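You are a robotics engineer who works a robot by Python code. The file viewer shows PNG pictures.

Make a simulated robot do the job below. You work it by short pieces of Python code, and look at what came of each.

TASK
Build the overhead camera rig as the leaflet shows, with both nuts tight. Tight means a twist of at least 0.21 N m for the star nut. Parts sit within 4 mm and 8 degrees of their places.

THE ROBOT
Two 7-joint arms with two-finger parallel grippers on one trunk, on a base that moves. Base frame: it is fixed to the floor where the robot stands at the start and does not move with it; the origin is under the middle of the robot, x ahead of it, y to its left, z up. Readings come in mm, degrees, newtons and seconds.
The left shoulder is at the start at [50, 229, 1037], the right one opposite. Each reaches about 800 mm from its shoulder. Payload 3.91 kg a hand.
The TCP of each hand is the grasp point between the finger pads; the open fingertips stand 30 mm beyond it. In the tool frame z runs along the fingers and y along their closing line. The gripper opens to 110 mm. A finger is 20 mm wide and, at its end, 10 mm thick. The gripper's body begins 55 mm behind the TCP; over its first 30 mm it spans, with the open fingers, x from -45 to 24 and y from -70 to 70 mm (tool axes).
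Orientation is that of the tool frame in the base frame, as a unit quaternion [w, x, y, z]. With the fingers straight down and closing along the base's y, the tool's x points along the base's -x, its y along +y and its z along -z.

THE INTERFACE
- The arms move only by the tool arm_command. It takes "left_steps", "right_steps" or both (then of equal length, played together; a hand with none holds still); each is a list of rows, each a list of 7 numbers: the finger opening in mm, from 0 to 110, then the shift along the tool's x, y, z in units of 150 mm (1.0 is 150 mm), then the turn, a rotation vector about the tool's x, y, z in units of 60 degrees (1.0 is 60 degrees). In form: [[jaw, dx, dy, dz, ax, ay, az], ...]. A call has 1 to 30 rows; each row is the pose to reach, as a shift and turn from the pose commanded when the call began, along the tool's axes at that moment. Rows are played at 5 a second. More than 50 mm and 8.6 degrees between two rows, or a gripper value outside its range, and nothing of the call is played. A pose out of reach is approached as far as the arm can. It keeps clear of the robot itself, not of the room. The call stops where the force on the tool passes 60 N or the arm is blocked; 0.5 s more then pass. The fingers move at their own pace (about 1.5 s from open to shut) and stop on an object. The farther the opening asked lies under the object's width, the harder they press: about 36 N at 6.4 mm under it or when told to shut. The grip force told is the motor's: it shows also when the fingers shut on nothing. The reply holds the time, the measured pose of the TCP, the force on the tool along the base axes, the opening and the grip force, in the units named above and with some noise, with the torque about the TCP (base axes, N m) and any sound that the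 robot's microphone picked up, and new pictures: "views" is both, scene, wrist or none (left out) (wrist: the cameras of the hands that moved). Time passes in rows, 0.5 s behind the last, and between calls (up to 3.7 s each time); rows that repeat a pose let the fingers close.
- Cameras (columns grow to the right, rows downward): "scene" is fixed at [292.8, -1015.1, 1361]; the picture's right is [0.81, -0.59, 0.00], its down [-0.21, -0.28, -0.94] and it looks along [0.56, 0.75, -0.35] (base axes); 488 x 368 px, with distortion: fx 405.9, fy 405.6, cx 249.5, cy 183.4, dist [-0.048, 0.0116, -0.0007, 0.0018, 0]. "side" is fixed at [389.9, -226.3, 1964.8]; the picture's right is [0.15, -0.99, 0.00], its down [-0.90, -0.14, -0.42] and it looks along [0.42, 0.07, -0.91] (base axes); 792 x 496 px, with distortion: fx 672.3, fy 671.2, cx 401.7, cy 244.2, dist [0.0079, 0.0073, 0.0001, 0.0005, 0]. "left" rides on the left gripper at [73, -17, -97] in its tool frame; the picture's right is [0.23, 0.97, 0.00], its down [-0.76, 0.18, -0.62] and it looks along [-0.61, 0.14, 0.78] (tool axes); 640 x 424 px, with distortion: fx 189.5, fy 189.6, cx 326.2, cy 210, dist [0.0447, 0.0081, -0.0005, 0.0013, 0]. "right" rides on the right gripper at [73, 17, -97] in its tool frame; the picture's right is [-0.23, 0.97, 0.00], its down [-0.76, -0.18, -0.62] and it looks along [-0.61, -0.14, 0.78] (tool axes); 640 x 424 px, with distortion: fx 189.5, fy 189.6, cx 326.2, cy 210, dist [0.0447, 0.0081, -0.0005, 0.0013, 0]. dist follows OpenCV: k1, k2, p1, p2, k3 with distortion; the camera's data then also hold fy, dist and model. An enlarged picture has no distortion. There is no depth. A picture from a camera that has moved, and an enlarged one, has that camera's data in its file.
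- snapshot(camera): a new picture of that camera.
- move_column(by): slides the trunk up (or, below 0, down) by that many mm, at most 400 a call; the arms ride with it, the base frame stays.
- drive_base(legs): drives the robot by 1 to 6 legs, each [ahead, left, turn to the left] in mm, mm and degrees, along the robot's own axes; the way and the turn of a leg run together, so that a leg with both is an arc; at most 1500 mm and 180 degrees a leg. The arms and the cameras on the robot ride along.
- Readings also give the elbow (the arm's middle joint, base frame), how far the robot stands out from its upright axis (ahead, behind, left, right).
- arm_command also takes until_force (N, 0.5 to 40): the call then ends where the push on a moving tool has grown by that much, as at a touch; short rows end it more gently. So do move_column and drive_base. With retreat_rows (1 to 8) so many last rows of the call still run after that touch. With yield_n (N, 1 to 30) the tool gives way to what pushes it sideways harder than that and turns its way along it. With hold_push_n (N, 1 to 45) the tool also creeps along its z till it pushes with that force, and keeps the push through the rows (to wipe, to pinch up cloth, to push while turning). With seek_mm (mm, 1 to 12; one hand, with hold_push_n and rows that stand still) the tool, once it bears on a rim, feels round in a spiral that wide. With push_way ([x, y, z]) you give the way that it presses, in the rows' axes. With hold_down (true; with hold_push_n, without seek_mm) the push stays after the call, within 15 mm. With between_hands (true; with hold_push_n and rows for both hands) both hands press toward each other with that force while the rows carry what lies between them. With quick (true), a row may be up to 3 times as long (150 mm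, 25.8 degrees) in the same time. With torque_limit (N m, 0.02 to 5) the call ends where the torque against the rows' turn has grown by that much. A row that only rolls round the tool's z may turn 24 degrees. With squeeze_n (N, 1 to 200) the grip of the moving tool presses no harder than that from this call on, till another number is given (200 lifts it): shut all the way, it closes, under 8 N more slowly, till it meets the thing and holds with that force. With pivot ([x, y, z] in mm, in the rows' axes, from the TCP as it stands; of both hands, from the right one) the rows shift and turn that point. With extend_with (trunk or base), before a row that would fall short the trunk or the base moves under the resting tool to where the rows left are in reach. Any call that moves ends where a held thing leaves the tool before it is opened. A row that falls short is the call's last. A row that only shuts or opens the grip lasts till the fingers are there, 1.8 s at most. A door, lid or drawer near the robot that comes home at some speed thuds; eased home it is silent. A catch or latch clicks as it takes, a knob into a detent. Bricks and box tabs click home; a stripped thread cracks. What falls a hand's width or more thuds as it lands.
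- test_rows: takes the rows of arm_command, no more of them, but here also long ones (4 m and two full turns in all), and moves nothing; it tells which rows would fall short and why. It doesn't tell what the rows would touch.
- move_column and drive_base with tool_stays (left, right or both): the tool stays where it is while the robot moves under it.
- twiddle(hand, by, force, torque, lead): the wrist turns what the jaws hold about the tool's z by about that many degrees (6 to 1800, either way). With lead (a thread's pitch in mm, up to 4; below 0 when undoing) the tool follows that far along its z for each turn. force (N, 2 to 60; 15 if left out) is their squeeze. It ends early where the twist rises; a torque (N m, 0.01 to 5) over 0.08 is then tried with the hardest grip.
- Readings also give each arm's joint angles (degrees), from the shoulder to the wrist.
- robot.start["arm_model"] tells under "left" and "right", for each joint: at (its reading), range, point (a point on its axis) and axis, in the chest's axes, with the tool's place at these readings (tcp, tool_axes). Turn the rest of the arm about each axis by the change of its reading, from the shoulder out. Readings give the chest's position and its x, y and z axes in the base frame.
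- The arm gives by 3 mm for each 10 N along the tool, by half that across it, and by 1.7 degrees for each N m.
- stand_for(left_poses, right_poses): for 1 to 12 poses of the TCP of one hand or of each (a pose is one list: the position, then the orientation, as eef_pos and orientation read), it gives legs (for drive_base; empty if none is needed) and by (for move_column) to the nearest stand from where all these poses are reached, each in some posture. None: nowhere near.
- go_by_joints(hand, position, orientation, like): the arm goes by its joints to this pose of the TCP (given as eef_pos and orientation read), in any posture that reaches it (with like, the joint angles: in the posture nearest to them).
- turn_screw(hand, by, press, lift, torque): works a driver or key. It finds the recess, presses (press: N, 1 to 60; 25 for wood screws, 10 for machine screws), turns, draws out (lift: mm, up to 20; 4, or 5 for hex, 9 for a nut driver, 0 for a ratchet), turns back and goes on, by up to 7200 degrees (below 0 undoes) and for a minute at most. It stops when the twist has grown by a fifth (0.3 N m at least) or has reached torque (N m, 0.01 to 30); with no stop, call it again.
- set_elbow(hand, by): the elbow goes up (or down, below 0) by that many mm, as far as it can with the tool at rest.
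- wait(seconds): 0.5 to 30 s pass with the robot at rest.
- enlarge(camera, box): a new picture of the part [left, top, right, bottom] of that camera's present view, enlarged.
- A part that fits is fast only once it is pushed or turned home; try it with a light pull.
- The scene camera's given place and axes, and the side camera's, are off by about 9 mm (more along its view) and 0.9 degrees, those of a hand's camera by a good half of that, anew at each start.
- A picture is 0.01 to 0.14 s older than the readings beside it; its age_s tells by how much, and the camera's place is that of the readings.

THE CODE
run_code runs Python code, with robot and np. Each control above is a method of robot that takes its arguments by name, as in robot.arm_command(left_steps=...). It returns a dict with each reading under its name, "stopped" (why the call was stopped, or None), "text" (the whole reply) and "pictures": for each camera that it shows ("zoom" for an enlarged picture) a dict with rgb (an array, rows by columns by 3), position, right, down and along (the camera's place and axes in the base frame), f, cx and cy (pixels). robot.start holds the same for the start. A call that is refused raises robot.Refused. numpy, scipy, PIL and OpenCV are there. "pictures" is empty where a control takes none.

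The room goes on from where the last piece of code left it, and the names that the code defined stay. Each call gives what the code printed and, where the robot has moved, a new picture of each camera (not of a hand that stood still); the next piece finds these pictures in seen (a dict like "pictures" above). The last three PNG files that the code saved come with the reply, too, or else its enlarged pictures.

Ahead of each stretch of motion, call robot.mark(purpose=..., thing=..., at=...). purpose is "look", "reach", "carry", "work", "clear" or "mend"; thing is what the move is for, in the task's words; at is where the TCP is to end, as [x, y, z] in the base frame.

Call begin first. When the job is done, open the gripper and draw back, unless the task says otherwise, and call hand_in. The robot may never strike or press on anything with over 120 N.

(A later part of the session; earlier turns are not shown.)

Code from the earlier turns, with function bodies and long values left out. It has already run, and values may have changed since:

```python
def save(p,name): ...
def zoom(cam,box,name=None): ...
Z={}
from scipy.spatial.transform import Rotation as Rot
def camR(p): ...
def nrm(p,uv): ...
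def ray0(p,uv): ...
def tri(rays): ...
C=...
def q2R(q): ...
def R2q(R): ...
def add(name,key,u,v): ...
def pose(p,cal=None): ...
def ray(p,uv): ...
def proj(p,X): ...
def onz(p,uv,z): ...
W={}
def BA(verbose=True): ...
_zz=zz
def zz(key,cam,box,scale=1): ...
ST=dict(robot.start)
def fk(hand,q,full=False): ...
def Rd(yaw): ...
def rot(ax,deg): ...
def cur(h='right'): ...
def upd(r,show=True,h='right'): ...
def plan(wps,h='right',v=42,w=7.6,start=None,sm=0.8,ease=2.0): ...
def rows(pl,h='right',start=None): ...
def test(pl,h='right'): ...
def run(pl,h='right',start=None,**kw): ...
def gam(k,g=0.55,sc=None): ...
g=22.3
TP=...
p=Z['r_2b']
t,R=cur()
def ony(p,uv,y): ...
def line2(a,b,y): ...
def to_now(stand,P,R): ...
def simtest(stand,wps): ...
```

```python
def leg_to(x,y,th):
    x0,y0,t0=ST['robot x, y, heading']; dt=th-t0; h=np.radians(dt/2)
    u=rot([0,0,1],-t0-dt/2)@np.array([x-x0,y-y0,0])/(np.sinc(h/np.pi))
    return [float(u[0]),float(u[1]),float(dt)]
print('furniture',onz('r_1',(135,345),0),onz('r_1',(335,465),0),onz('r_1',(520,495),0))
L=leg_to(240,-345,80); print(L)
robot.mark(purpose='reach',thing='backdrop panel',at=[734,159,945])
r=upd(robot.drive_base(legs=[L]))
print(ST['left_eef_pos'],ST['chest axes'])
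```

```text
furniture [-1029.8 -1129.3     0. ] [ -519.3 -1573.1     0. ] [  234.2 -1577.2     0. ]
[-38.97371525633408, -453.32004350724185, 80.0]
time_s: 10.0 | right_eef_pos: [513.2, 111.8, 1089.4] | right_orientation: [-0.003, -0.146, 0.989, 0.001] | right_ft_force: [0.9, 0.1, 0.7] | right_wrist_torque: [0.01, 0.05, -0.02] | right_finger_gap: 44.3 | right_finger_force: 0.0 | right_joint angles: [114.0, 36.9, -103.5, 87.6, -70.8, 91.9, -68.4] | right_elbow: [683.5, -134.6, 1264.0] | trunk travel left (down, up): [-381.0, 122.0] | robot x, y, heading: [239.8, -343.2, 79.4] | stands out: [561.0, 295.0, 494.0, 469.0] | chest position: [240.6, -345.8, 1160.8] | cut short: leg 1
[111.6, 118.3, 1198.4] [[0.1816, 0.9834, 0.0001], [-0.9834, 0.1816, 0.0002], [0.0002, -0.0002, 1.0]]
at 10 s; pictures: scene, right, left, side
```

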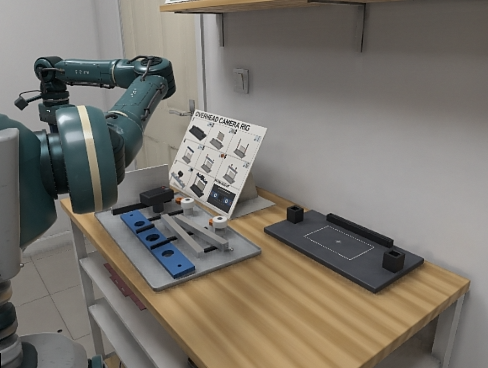

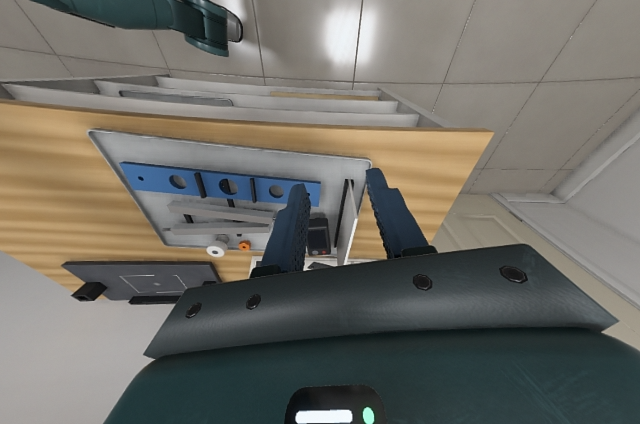

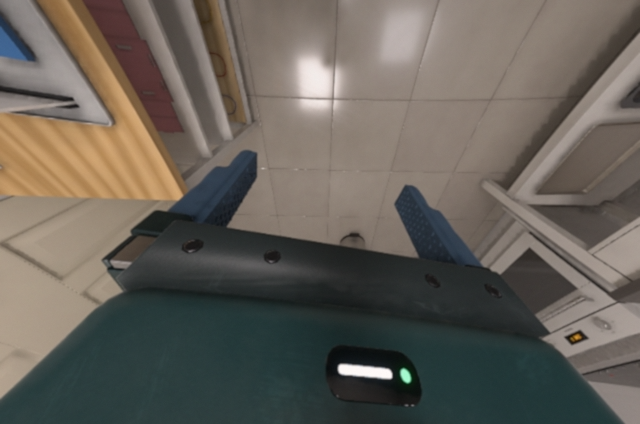

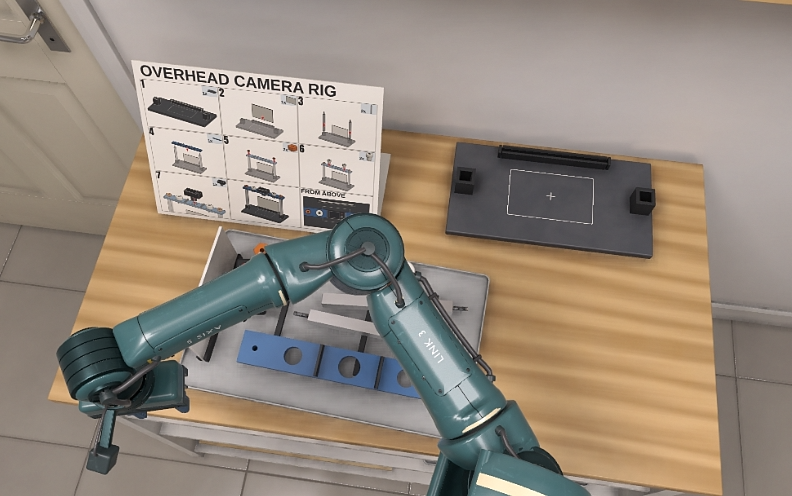

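```python
print(r['text']); print(r['stopped'])
zz('r_3b','right',[0,0,300,198],2); gam('r_3b',.7)
zz('r_3t','right',[50,110,370,322],2)
zz('sc_3','scene',[0,150,200,368],2)
p=Z['r_3b']; t,R=cur(); print(R.T@(p['position']-t))
for x in (1025,1040,1060,1080,1100,1126):
    r2=robot.stand_for(right_poses=[[x,-403,965]+R2q(Rd(91))]); print(x,r2['legs'],r2['by'])
```

```text
time_s: 10.0
left_eef_pos: [111.6, 118.3, 1198.4]
left_orientation: [0.0, -0.64, 0.769, 0.0]
left_ft_force: [0.2, 1.0, -0.2]
left_wrist_torque: [-0.01, 0.04, 0.02]
left_finger_gap: 109.8
left_finger_force: 0.0
left_joint angles: [112.0, 43.2, -77.7, 94.1, -70.3, 115.3, -122.8]
left_elbow: [-134.2, -0.2, 1250.8]
right_eef_pos: [513.2, 111.8, 1089.4]
right_orientation: [-0.003, -0.146, 0.989, 0.001]
right_ft_force: [0.9, 0.1, 0.7]
right_wrist_torque: [0.01, 0.05, -0.02]
right_finger_gap: 44.3
right_finger_force: 0.0
right_joint angles: [114.0, 36.9, -103.5, 87.6, -70.8, 91.9, -68.4]
right_elbow: [683.5, -134.6, 1264.0]
trunk travel left (down, up): [-381.0, 122.0]
robot x, y, heading: [239.8, -343.2, 79.4]
stands out: [561.0, 295.0, 494.0, 469.0]
chest position: [240.6, -345.8, 1160.8]
chest axes: [[0.1816, 0.9834, 0.0001], [-0.9834, 0.1816, 0.0002], [0.0002, -0.0002, 1.0]]
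cut short: leg 1
None
[ 71.4  18.  -97.7]
1025 [] 0.0
1040 [] 0.0
1060 [[-600.0, -600.0, 0.0], [0.0, 0.0, 60.0]] 0.0
1080 [[-600.0, -675.0, 0.0], [0.0, 0.0, 60.0]] 0.0
1100 [[-600.0, -675.0, 0.0], [0.0, 0.0, 60.0]] 0.0
1126 [[-600.0, -750.0, 0.0], [0.0, 0.0, 60.0]] 0.0
at 10 s; pictures: scene, side, r_3b.png, r_3t.png, sc_3.png
```

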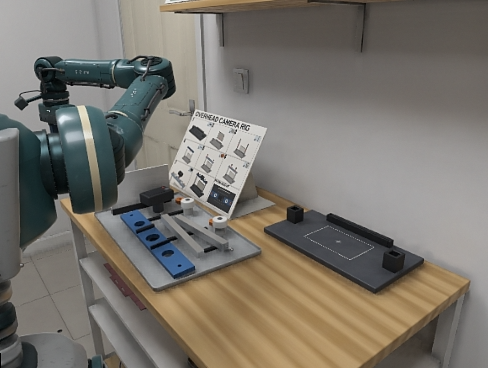

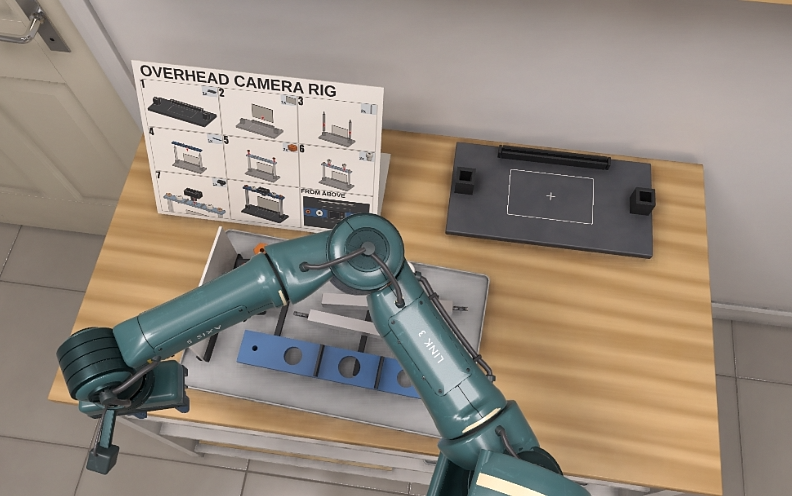

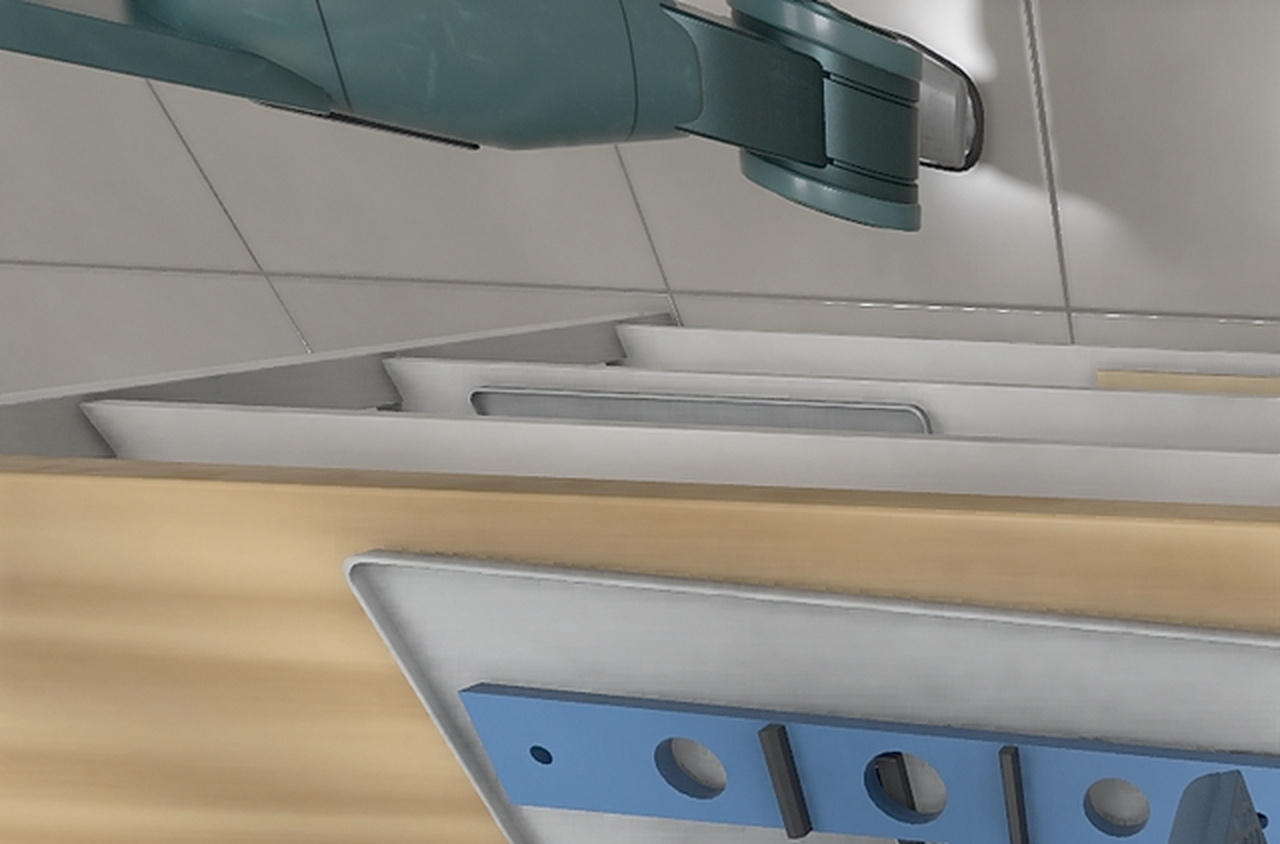

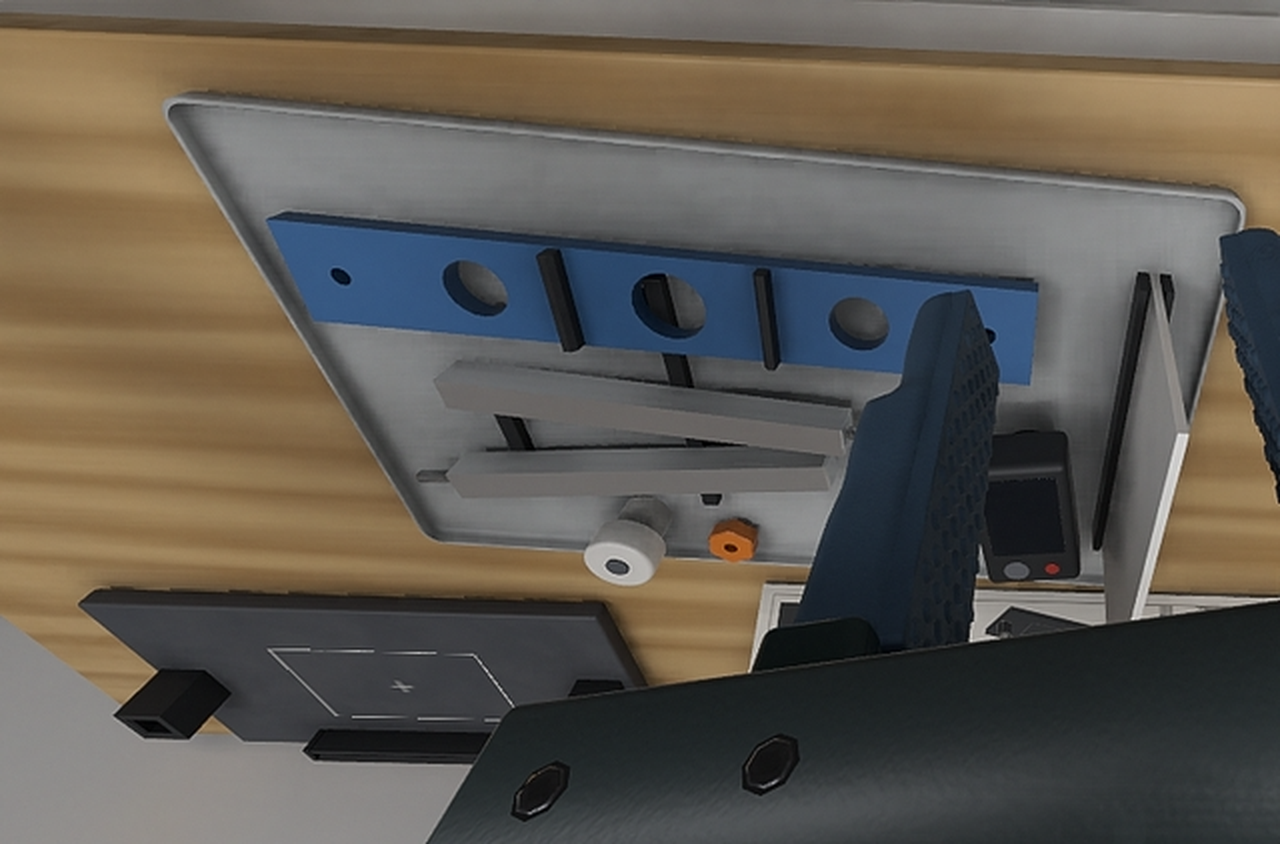

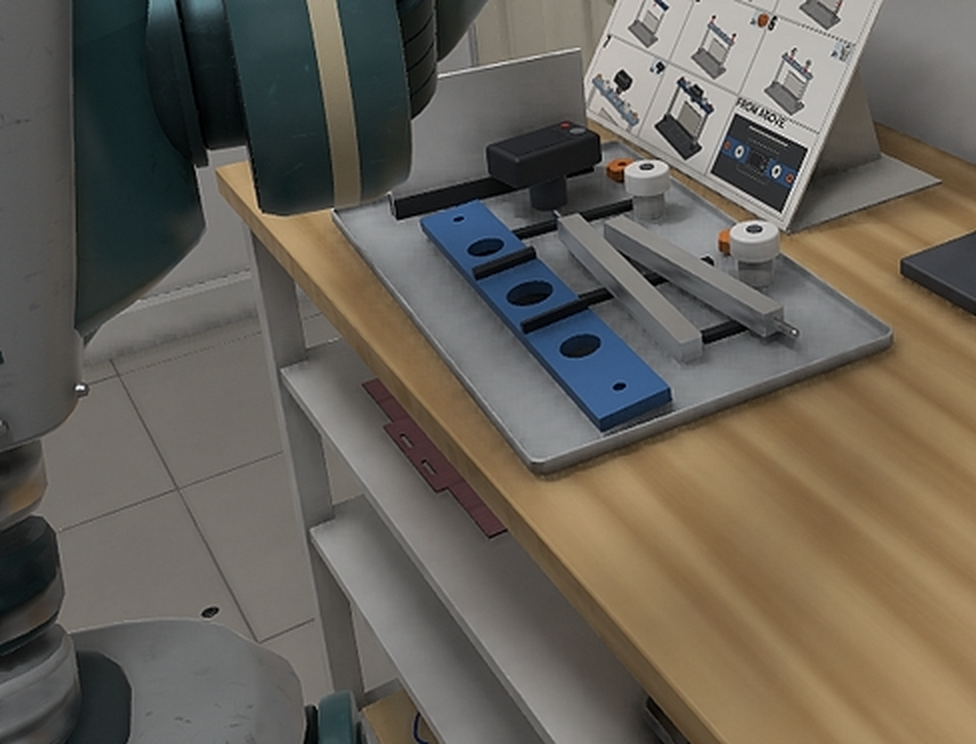

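```python
for n,u,v in [('bhR',340,276),('bNR',266,219),('bFR',314,321),('bNL',1039,291),('bFL',1031,385),('lampR',617,567),('nutR',731,548),('red',1052,568),('grey',1017,571),('panN',1181,433),
  ('cross',402,686),('rNR',267,649),('rNL',476,654),('rFR',336,717),('pN_NR',433,381),('pN_FR',448,407),('pF_NR',446,474),('pF_FR',461,497),('pF_NL',824,466),('pF_FL',829,490),('pN_NL',842,430),('pN_FL',843,456)]: add(n,'r_3t',u,v)
BA()
for k in ['cross','panF','panN','nutR','nutL','lampR','bhR']: print(k,W[k])
MT=[]
def note_mount(p,t,R):
    U,_,Vt=np.linalg.svd(camR(p)); MT.append((R.T@(np.array(p['position'])-t),R.T@(U@Vt)))
for k in ['r_top','r_1','r_2b','r_3b']: note_mount(Z[k],*Z[k]['T']['right'])
def mount(): return np.mean([m[0] for m in MT],0),Rot.from_matrix([m[1] for m in MT]).mean().as_matrix()
for m in MT: print(m[0],np.degrees(Rot.from_matrix(mount()[1].T@m[1]).as_rotvec()).round(2).tolist())
pc=(W['panF']+W['panN'])/2; d=W['panN']-W['panF']; yaw=np.degrees(np.arctan2(d[1],d[0])); print(pc,yaw)
robot.mark(purpose='reach',thing='backdrop panel',at=[float(pc[0]),float(pc[1]),940])
pl=plan([([pc[0]-20,pc[1]-3,1035],Rd(yaw),32),([pc[0],pc[1],995],None,None,25)]); test(pl)
r=run(pl)
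zz('r_4','right',[170,0,490,280],2)
```

```text
side [-2.18, 5.03, 4.82, 0.06, -0.14, -0.12]
scene [3.41, -0.6, -11.49, -0.29, 0.36, 0.59]
left [-4.57, 3.06, -0.6, 0.47, -0.23, -0.12]
right [-6.09, -5.35, 3.17, -0.11, -0.47, -0.13]
screws [ 22.9  25.2  45.9 -64.1] cost 72.39674747107208 423 sd cross [1.3 1.2 1. ]
res sL_FL r_1t [ 1.6 -1.4]
res sL_NL r_1t [ 1.8 -1.6]
res sR_FL sd_base [-0.2  1.1]
res sR_FL sc_slot [ 0.4 -0.8]
res bNL l_beam [-1.6 -0.3]
res tip r_1t [-0.9  1.5]
cross [1045.7 -404.9  836.3]
panF [833.6 154.6 951.8]
panN [634.4 161.1 951.9]
nutR [850.4 -97.5 839.3]
nutL [848.3 109.5 838.9]
lampR [ 835.5 -153.9  870.7]
bhR [ 653.6 -254.6  838.3]
[ 72.  16. -99.] [0.01, 0.07, -0.02]
[ 73.   17.2 -98.1] [-0.04, -0.05, 0.11]
[ 72.4  17.3 -98.1] [-0.02, -0.0, -0.05]
[ 71.4  18.  -97.7] [0.06, -0.01, -0.04]
[734.  157.8 951.8] 178.1420722278911
9 rows: every row is in reach
time_s: 12.1 | right_eef_pos: [733.7, 158.8, 994.7] | right_orientation: [0.0, 0.016, 1.0, -0.001] | right_ft_force: [-0.6, 0.3, -0.1] | right_wrist_torque: [-0.01, -0.01, 0.02] | right_finger_gap: 32.2 | right_finger_force: 0.0 | right_joint angles: [101.5, 42.6, -109.1, 54.2, -76.6, 86.0, -88.9] | right_elbow: [714.3, -141.6, 1200.1] | right joints allow a turn about the tool's z of: [260.0, -80.0] | trunk travel left (down, up): [-381.0, 122.0] | robot x, y, heading: [239.9, -343.3, 79.4] | stands out: [645.0, 295.0, 494.0, 491.0] | chest position: [241.2, -344.6, 1158.7]
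at 12 s; pictures: scene, right, side, r_4.png
```

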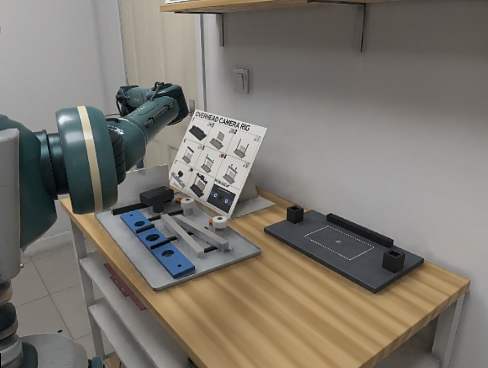

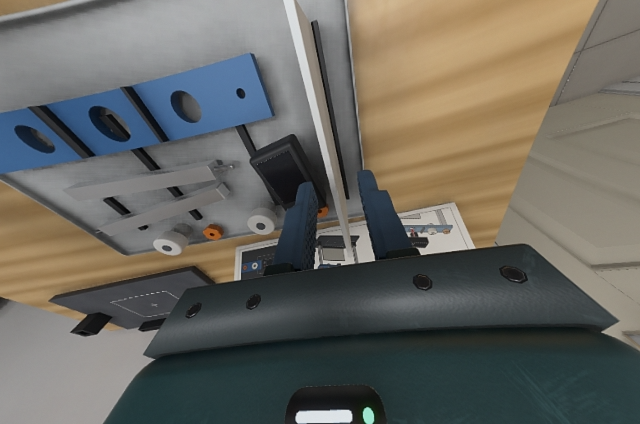

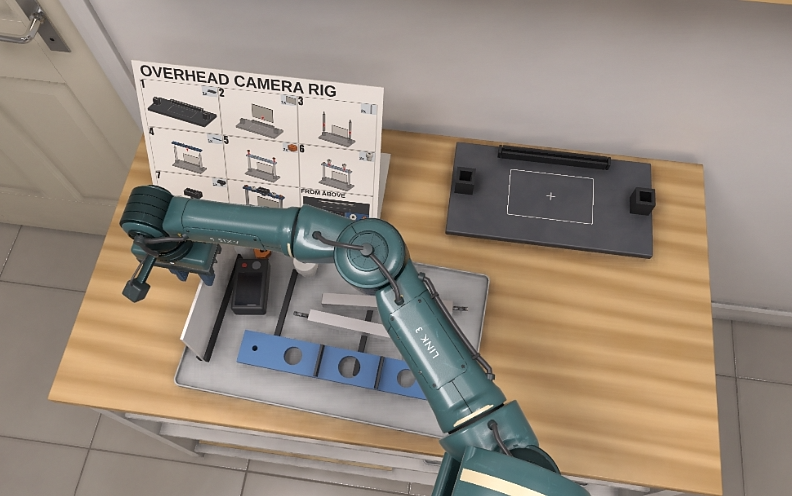

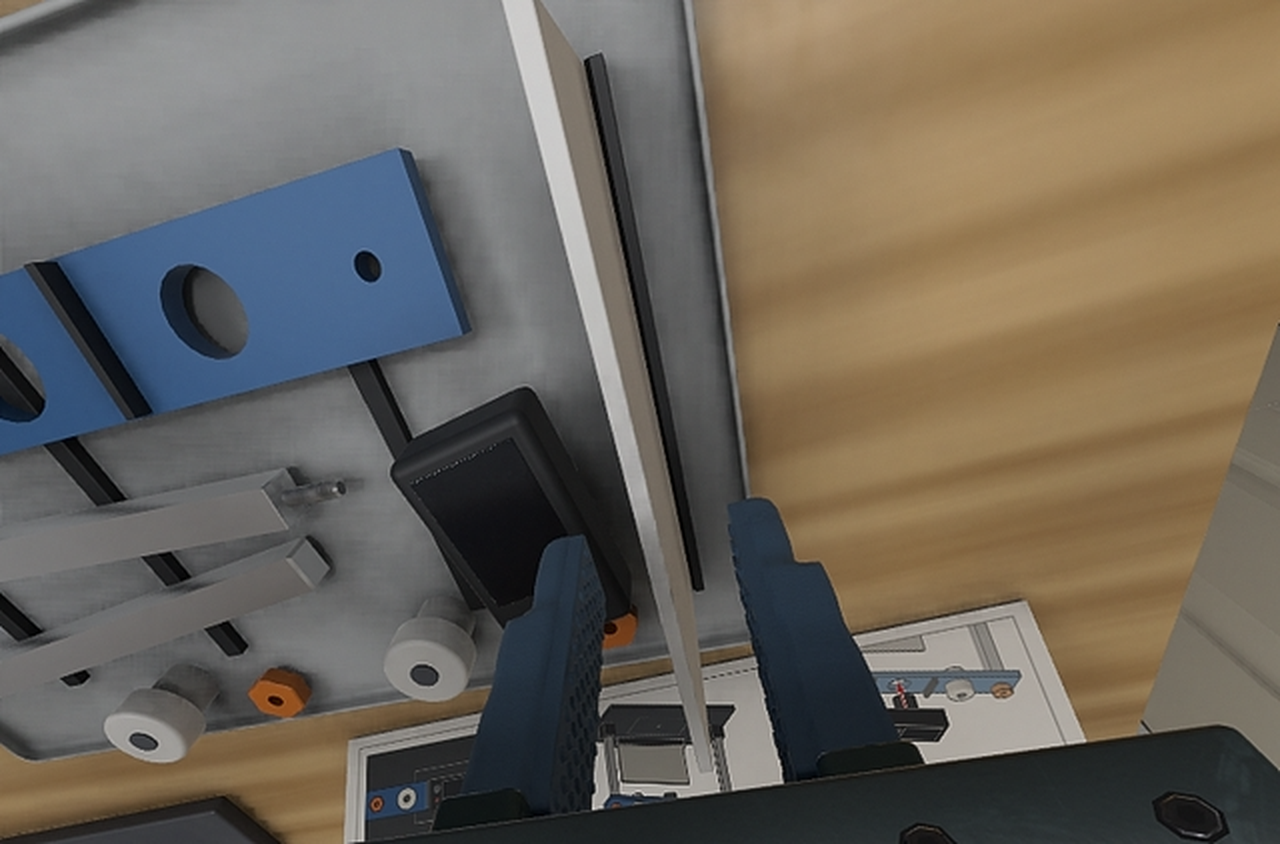

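```python
note_mount(Z['r_4'],*cur())
for n,u,v in [('bhL',368,266),('bNL',398,148),('bFL',463,334),('lampL',422,675),('lampR',144,741),('nutR',276,697),('nutL',610,629),('panF',705,771),('pN_NL',262,488),('pN_FL',288,529)]:
    print(n,proj('r_4',W[n])[0]-[u,v]); add(n,'r_4',u,v)
g=16.1
TP+=[('r_4','right',[9.5,-g,29.5],583,536,.7),('r_4','right',[9.5,g,29.5],727,504,.7)]
BA()
for k in ['cross','panF','panN']: print(k,W[k])
zt=W['panF'][2]
print([onz('r_4',uv,zt) for uv in [(502,0),(538,0),(620,480),(641,480),(699,771),(711,770)]])
```

```text
bhL [ 2.2 -3.7]
bNL [ 6.2 -3.7]
bFL [ 3.3 -2.8]
lampL [ 5.4 -1.2]
lampR [ 0.8 -0.5]
nutR [0.8 2.7]
nutL [ 1.7 -1.8]
panF [ 6.  -1.7]
pN_NL [ 2.2 -2.4]
pN_FL [ 2.4 -2.4]
side [-2.36, 5.11, 5.39, 0.03, -0.07, 0.01]
scene [1.19, -0.13, -11.64, -0.29, 0.48, 0.63]
left [-4.49, 3.04, -0.67, 0.42, -0.34, -0.02]
right [-5.86, -5.45, 3.16, -0.15, -0.61, -0.0]
screws [ 22.7  25.3  46.  -64. ] cost 82.90544515269636 447 sd cross [1.  1.  0.9]
res sL_FL r_1t [ 1.8 -1.2]
res sL_NL r_1t [ 1.9 -1.4]
res sR_FL sd_base [-0.2  1.2]
res sR_FL sc_slot [ 0.4 -0.8]
res bNL l_beam [-2.3 -0.1]
res tip r_1t [-0.9  1.4]
res tip r_4 [-1.5  0.6]
cross [1044.  -406.5  836.9]
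panF [833.6 152.7 952.2]
panN [634.8 160.  952.3]
[array([635.9, 157.5, 952.2]), array([637.4, 163. , 952.2]), array([718.4, 153.2, 952.2]), array([719.8, 158.1, 952.2]), array([833. , 149.9, 952.2]), array([833.5, 154.2, 952.2])]
at 12 s; pictures: none, as the robot has not moved
```

```python
def hold(pl,jaw,n): return pl+[(pl[-1][0],pl[-1][1],jaw)]*n
robot.mark(purpose='reach',thing='backdrop panel',at=[734.2,156.2,950])
pl=hold(plan([([734.2,156.2,950],Rd(177.8),24,18)]),0,2)
r=run(pl)
zz('r_5','right',[170,0,490,280],2); note_mount(Z['r_5'],*cur()); print(MT[-2][0],MT[-1][0])
zz('sd_5','side',[150,230,300,375],1)
```

```text
time_s: 14.6 | right_eef_pos: [735.5, 156.6, 950.0] | right_orientation: [0.001, 0.02, 1.0, -0.001] | right_ft_force: [0.1, -0.2, 1.2] | right_mean force: [0.01, -0.06, 0.27] | right_wrist_torque: [-0.01, -0.02, 0.01] | right_finger_gap: 3.9 | right_finger_force: 36.2 | right_joint angles: [96.9, 43.3, -109.3, 55.3, -77.5, 81.1, -88.0] | right_elbow: [713.5, -141.7, 1180.4] | right joints allow a turn about the tool's z of: [260.0, -80.0] | trunk travel left (down, up): [-381.0, 122.0] | robot x, y, heading: [239.9, -343.3, 79.4] | stands out: [642.0, 295.0, 494.0, 495.0] | chest position: [241.2, -344.7, 1158.6]
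[ 71.7  17.2 -97.9] [ 73.7  17.2 -98.6]
at 15 s; pictures: scene, right, side, r_5.png, sd_5.png
```

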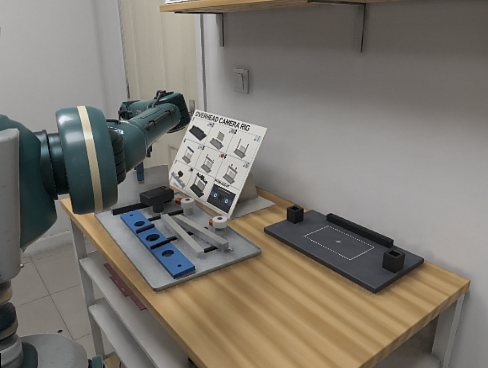

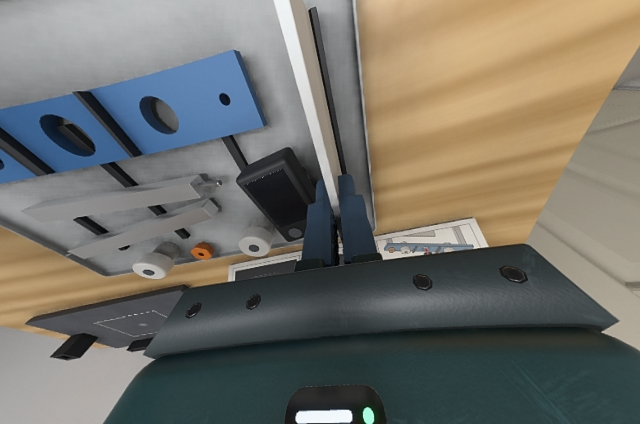

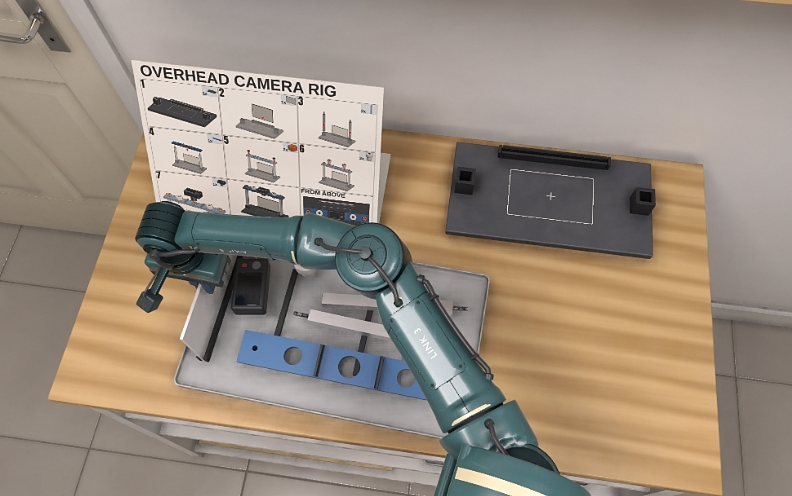

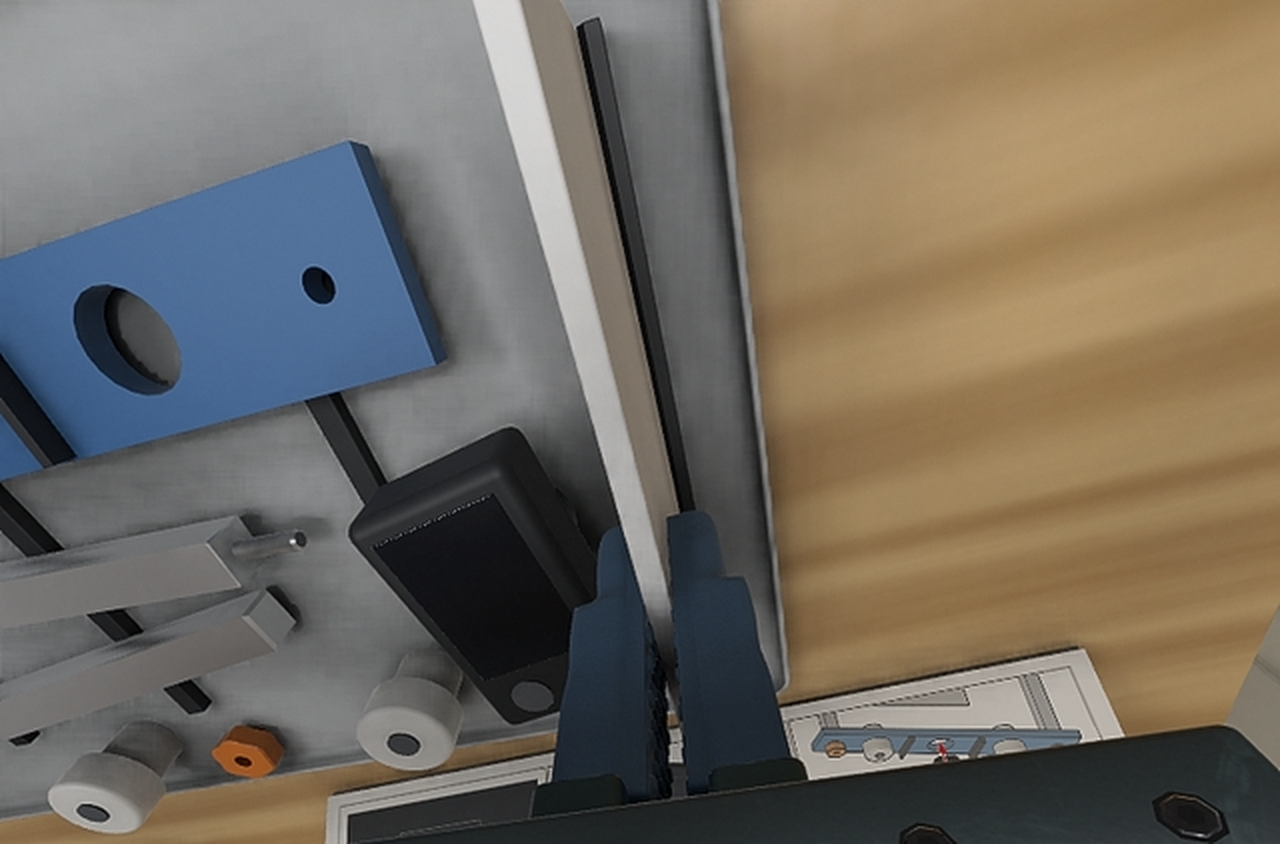

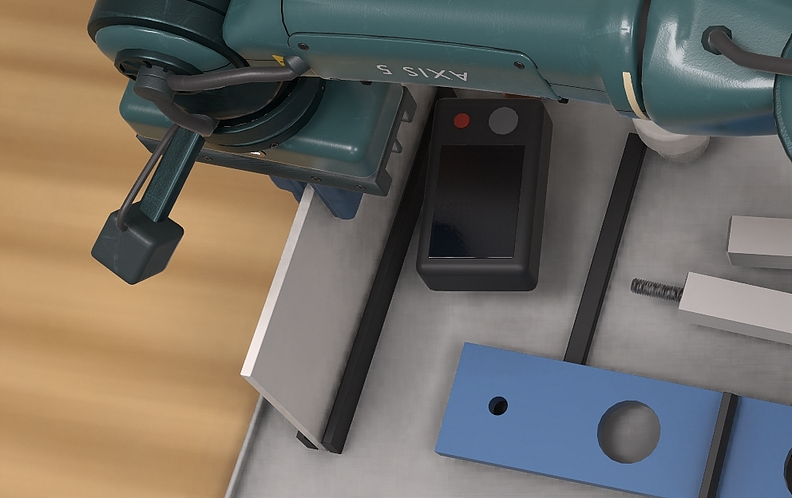

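```python
_cur0=cur
RC={}
def campose():
    if RC.get('t')!=ST['time_s']:
        p=robot.snapshot(camera='right')['pictures']['right']; U,_,Vt=np.linalg.svd(camR(p))
        RC.update(t=ST['time_s'],o=np.array(p['position']),R=U@Vt); note_mount(p,*_cur0())
    return RC['o'].copy(),RC['R'].copy()
def cam2tcp(o,Rc):
    mp,mR=mount(); R=Rc@mR.T; return o-R@mp,R
def cur(h='right'): return cam2tcp(*campose()) if h=='right' else _cur0(h)
def zz(key,cam,box,scale=1):
    z=_zz(key,cam,box,scale); z['cam']=cam; z['rc']=campose()
    z['T']={h:cur(h) for h in('left','right')}; z['gap']={h:ST[h+'_finger_gap'] for h in('left','right')}
    return z
def yawof(R): return np.degrees(np.arctan2(R[1,0],R[0,0]))
def show():
    t,R=cur(); print('TCP',t,'yaw %.2f'%yawof(R),'z',np.round(R[:,2],4).tolist(),'gap',ST['right_finger_gap'])
show(); Tg_panel=cur()
robot.mark(purpose='carry',thing='backdrop panel',at=[1126,-404,966])
t,R=cur()
pl=plan([([t[0],t[1],985],R,0,20),([t[0],t[1],1055],R,0),([850,-130,1060],Rd(135),0),([980,-380,1030],Rd(91.2),0)]); 
if test(pl).startswith('every'): r=run(pl); show()
```

```text
TCP [734.3 156.8 950.2] yaw 177.72 z [0.0012, -0.0014, -1.0] gap 3.9
20 rows: every row is in reach
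time_s: 19.1 | right_eef_pos: [979.8, -381.8, 1027.0] | right_orientation: [0.001, 0.699, 0.715, 0.0] | right_ft_force: [-0.2, -0.3, -1.0] | right_wrist_torque: [-0.03, 0.01, 0.01] | right_finger_gap: 3.9 | right_finger_force: 35.7 | right_joint angles: [86.8, 120.6, -78.8, 74.1, -90.8, 98.5, -58.1] | right_elbow: [724.5, -523.0, 1173.7] | right joints allow a turn about the tool's z of: [230.0, -110.0] | trunk travel left (down, up): [-381.0, 122.0] | robot x, y, heading: [239.9, -343.3, 79.4] | stands out: [479.0, 295.0, 495.0, 794.0] | chest position: [240.9, -344.3, 1162.1]
TCP [ 980.1 -381.3 1027.8] yaw 91.15 z [-0.0002, -0.0002, -1.0] gap 3.9
at 19 s; pictures: scene, right, side
```

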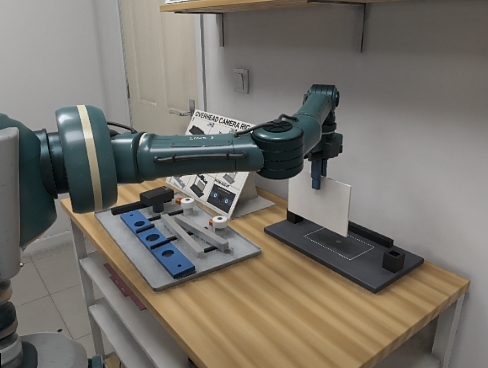

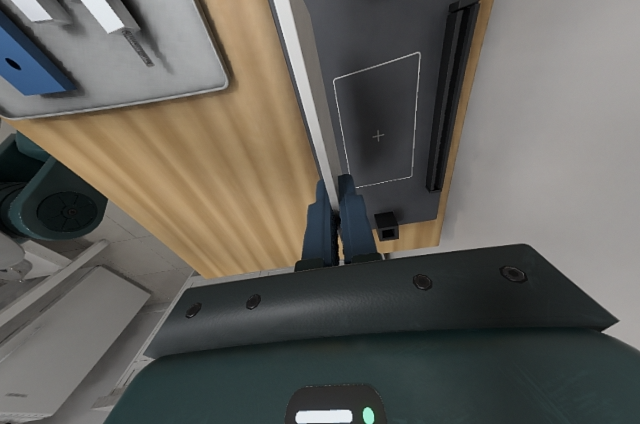

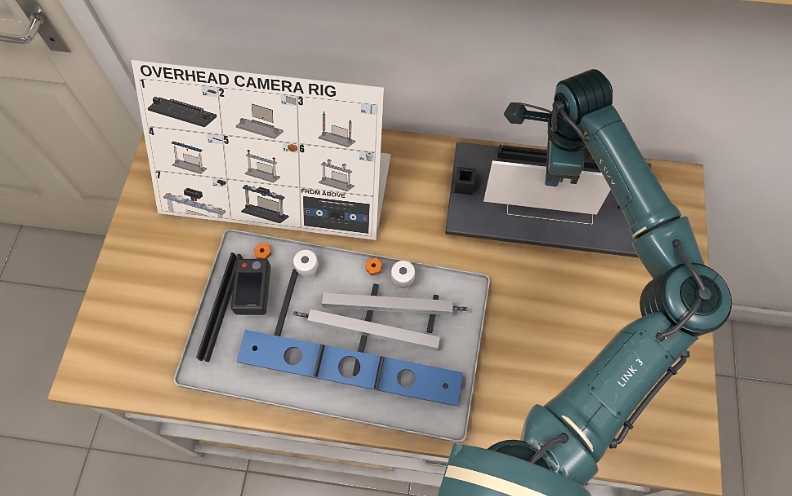

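```python
zz('r_6','right',[300,0,520,260],2); gam('r_6',.7)
zz('sd_6','side',[470,135,630,235],2)
zz('sc_6','scene',[275,130,385,250],2)
```

```text
at 19 s; pictures: r_6.png, sd_6.png, sc_6.png
```

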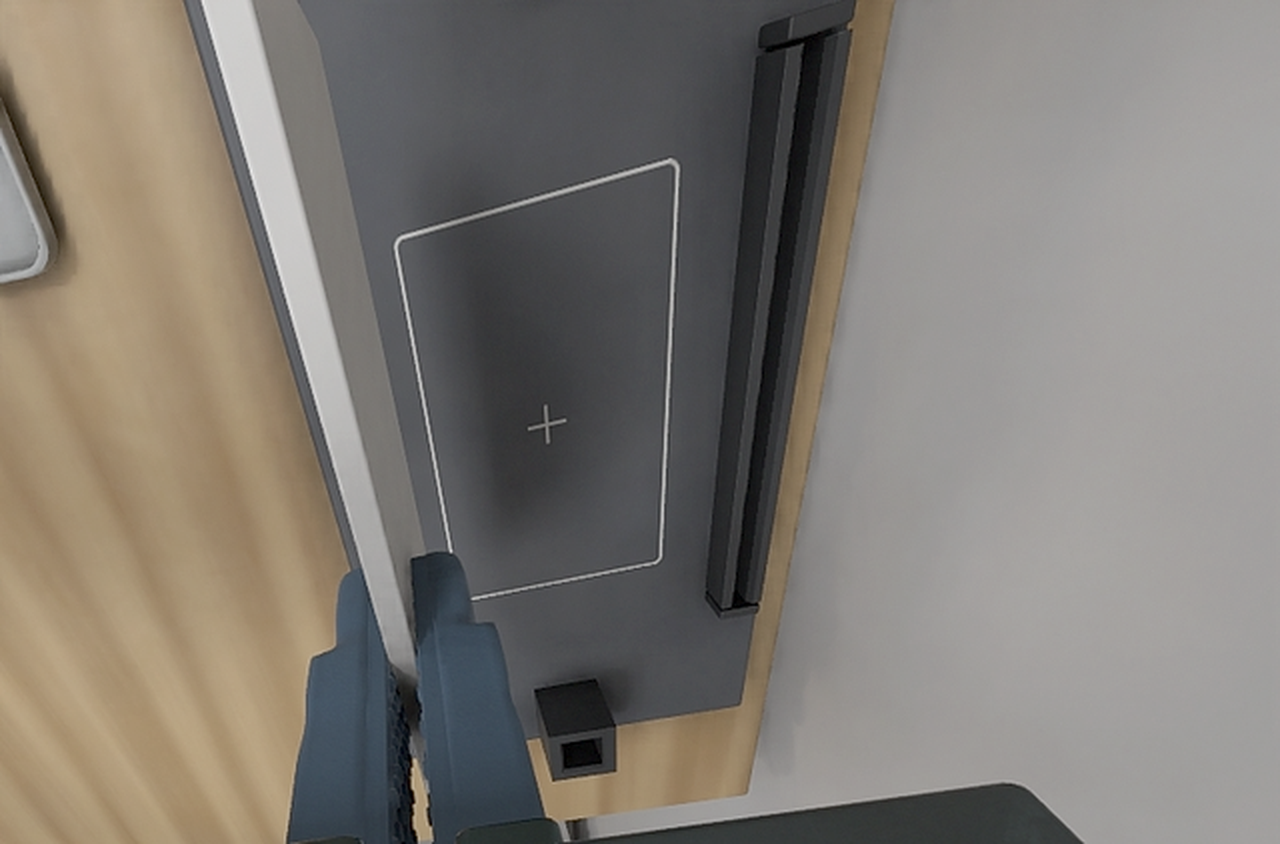

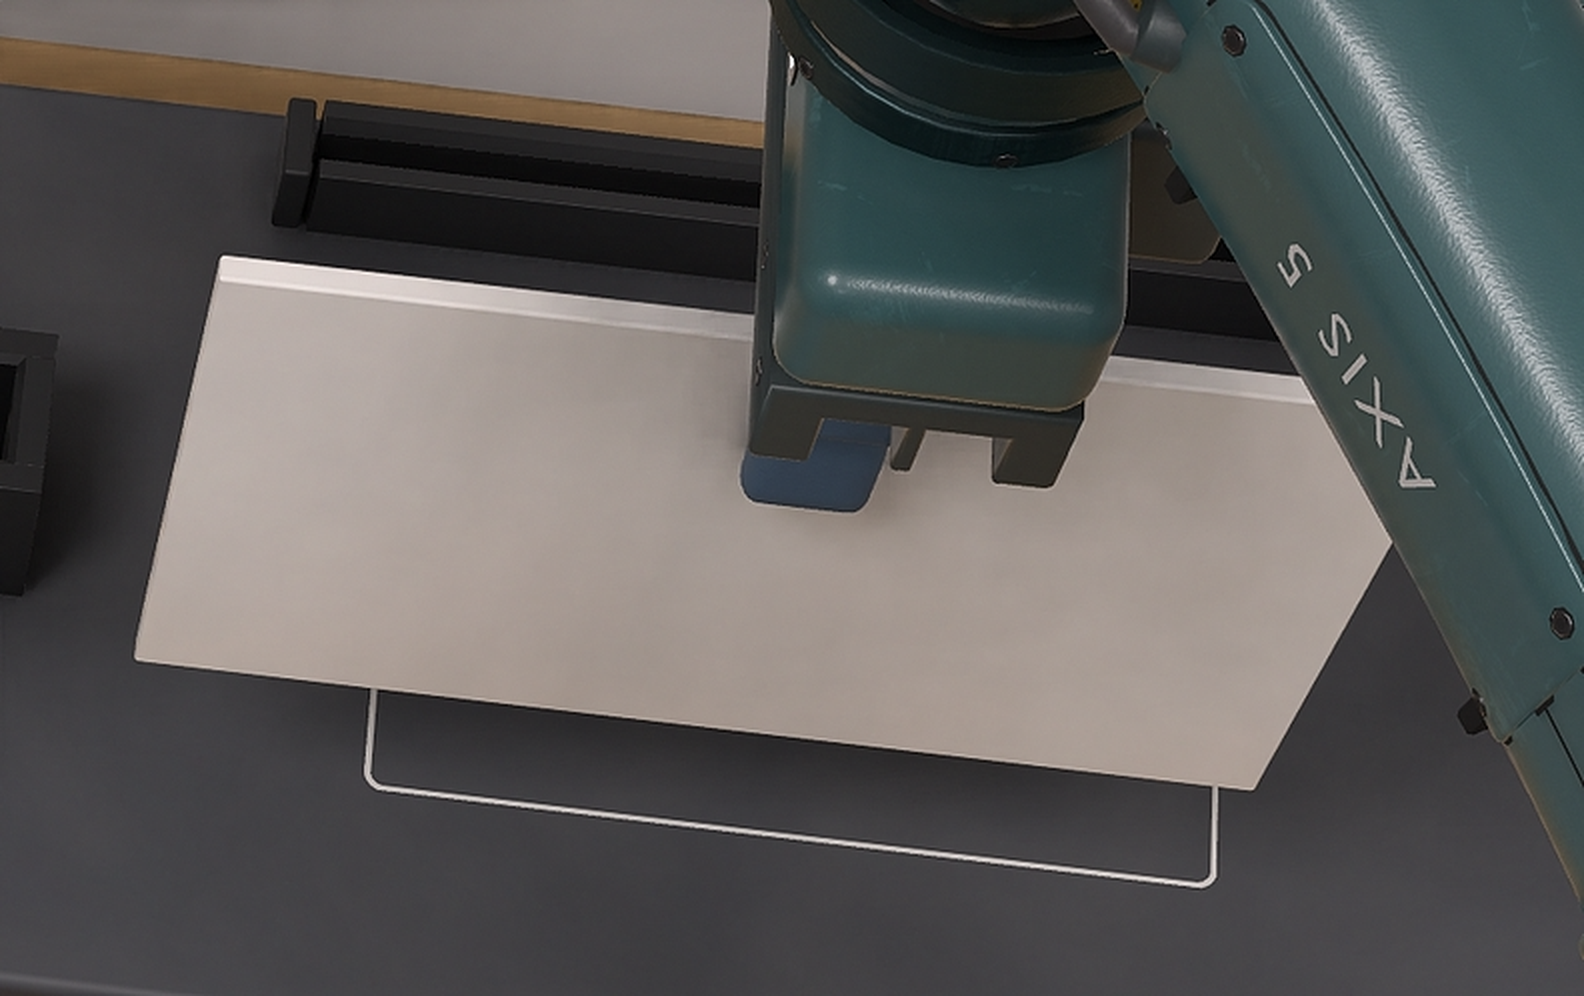

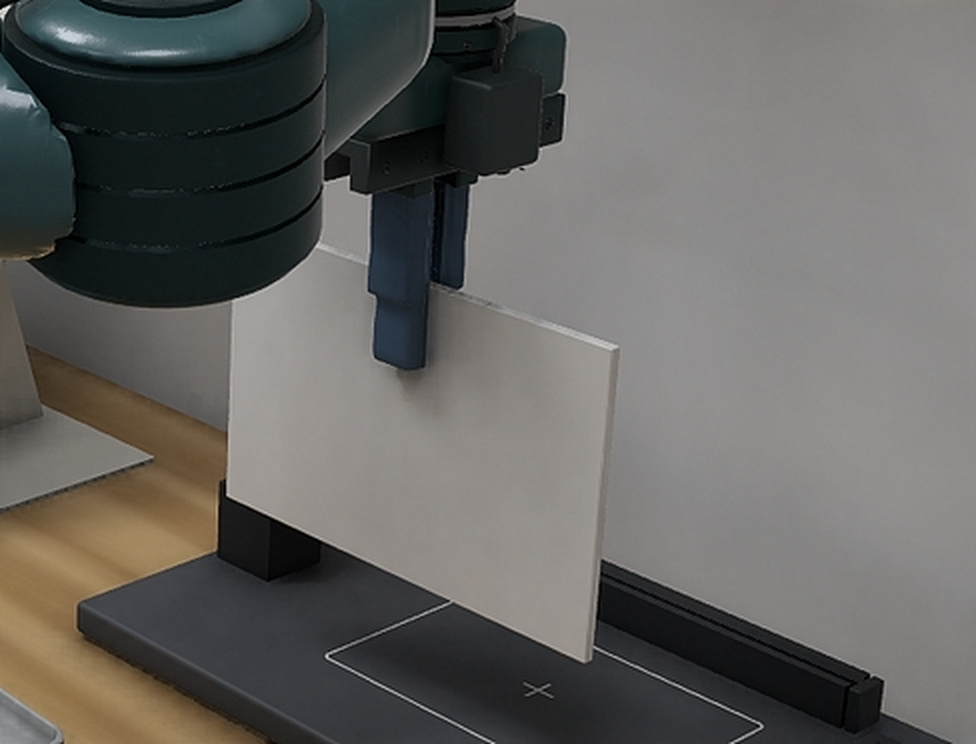

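```python
for n,u,v in [('cross',547,425),('rNL',395,238),('rFL',679,159),('rFR',661,562),('sR_NL',549,737),('sR_FL',615,726),('sR_NR',554,781),('sR_FR',616,771),('sR_bNL',534,689),('wFL',852,29),('wNL',785,48),('wbNL',757,55),('tabFR',749,794)]:
    print(n,proj('r_6',W[n])[0]-[u,v]); add(n,'r_6',u,v)
for n in ['sL_FL','sL_NL','sL_FR']: C[n]=[o for o in C[n] if o[0]!='r_1t']
C['sR_FL']=[o for o in C['sR_FL'] if o[0]!='sc_slot']
C['p6L']=[('sd_6',135,659),('sc_6',226,496)];C['p6R']=[('sd_6',1253,790),('sc_6',585,663)]
C['rail6']=[('sd_6',1053,488),('sc_6',366,193)]
for k in Z:
    if Z[k]['cam']=='right':
        U,_,Vt=np.linalg.svd(camR(Z[k])); Z[k]['rc']=(np.array(Z[k]['position']),U@Vt)
Z['sc_g1']['rc']=Z['r_1']['rc']; Z['sc_grip']['rc']=Z['r_f0']['rc']
def refreshT():
    for k in Z:
        if 'rc' in Z[k]: Z[k]['T']=dict(Z[k]['T'],right=cam2tcp(*Z[k]['rc']))
refreshT(); BA()
t,R=cur()
for k in ['cross','wFL','wNL','wFR','wNR','tabFR']: print(k,W[k])
for k in ['p6L','p6R','rail6']: print(k,W[k],R.T@(W[k]-t))
def ontool(key,uv,ax,val):
    t,R=Z[key]['T']['right']; o,d=ray(key,uv); o=R.T@(o-t); d=R.T@d; return o+d*(val-o[ax])/d[ax]
print(ontool('r_6',(319,43),2,128),ontool('sc_6',(562,140),0,-24),ontool('sc_6',(366,193),0,-24))
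zz('sd_sk','side',[700,285,792,345],1)
zz('sd_door','side',[40,0,180,140],1)
zz('r_sk','right',[370,225,440,262],1)
```

```text
cross [ 2.9 -3.9]
rNL [ 1.5 -5.4]
rFL [ 2.9 -6.6]
rFR [ 3.6 -2.5]
sR_NL [ 2.3 -1.1]
sR_FL [ 1.3 -1.1]
sR_NR [ 1.6 -1.5]
sR_FR [ 3.3 -0.8]
sR_bNL [ 2.8 -1.6]
wFL [ 3.9 -6.9]
wNL [ 6.1 -7.2]
wbNL [ 2.2 -3.4]
tabFR [0.3 0.2]
side [-0.26, 3.56, 4.82, -0.07, -0.11, 0.14]
scene [-0.92, 1.08, -11.37, -0.23, 0.59, 0.67]
left [-4.42, 3.0, -0.81, 0.39, -0.44, 0.04]
right [-6.05, -4.76, 2.94, -0.12, -0.71, 0.09]
screws [ 22.3  25.5  46.5 -63.7] cost 73.94728131135741 477 sd cross [0.4 0.5 0.8]
res bhR r_beam [ 1.2 -1. ]
res bFR r_beam [ 1.1 -1.1]
res bNL l_beam [-2.1  0.2]
cross [1042.2 -407.8  837.7]
wFL [1130.1 -306.2  856.8]
wNL [1112.5 -306.3  856.8]
wFR [1133.9 -505.9  856.8]
wNR [1116.3 -506.2  856.8]
tabFR [1170.5 -701.9  817.5]
p6L [ 976.3 -279.8  901.7] [101.6  -1.7 126.1]
p6R [ 980.2 -479.3  901.8] [-97.9  -1.9 126. ]
rail6 [ 925.8 -404.4 1083. ] [-22.  -54.8 -55.2]
[100.7   2.7 128. ] [-24.   53.8 -55.6] [-24.  -56.6 -56.2]
at 19 s; pictures: sd_sk.png, sd_door.png, r_sk.png
```

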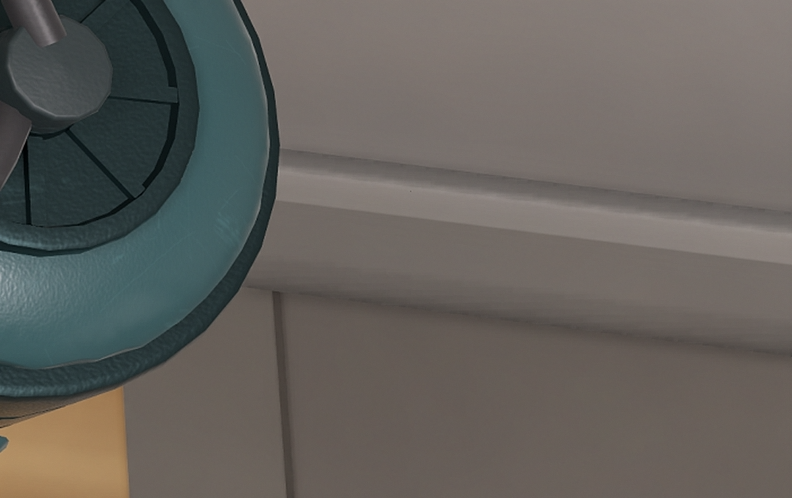

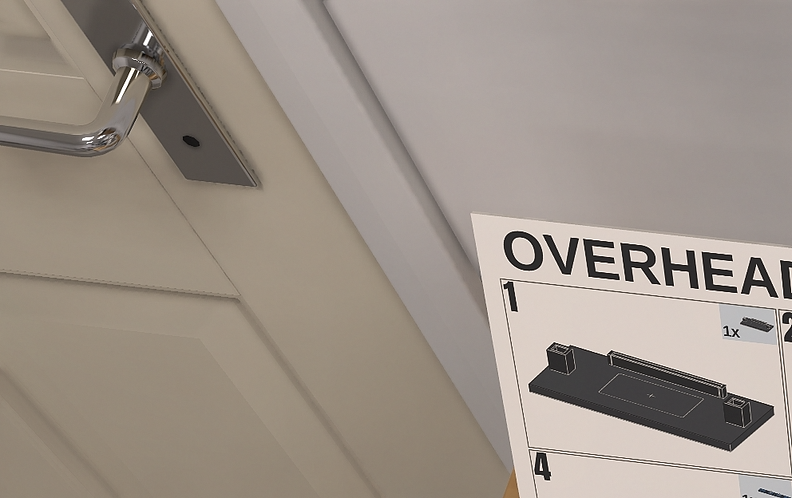

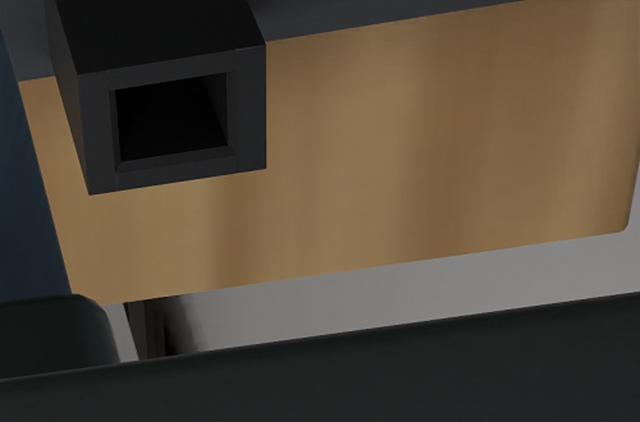

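```python
def onx(p,uv,x):
    o,d=ray(p,uv); return o+d*(x-o[0])/d[0]
a=onz('sd_sk',(280,292),0); b=onz('sd_sk',(790,356),0); print(a,b)
c=onx('sd_sk',(280,200),a[0]); print('top front',c); print('top back',onz('sd_sk',(282,149),c[2]),onz('sd_sk',(790,210),c[2]), onz('sd_sk',(282,149),c[2]+10))
print('table back',onz('r_6',(895,0),817.5),onz('r_6',(749,794),817.5),onz('sd_base',(0,41),817.5),onz('sd_base',(1584,218),817.5))
zz('sc_door','scene',[170,10,290,130],2)
```

```text
[ 1182.3 -1111.8     0. ] [ 1185.7 -1294.1     0. ]
top front [ 1182.3 -1074.8    85.6]
top back [ 1201.8 -1076.4    85.6] [ 1205.8 -1252.1    85.6] [ 1197.5 -1071.9    95.6]
table back [1163.3 -302.5  817.5] [1170.8 -701.7  817.5] [1160.5 -181.4  817.5] [1169.2 -628.7  817.5]
at 19 s; pictures: sc_door.png
```

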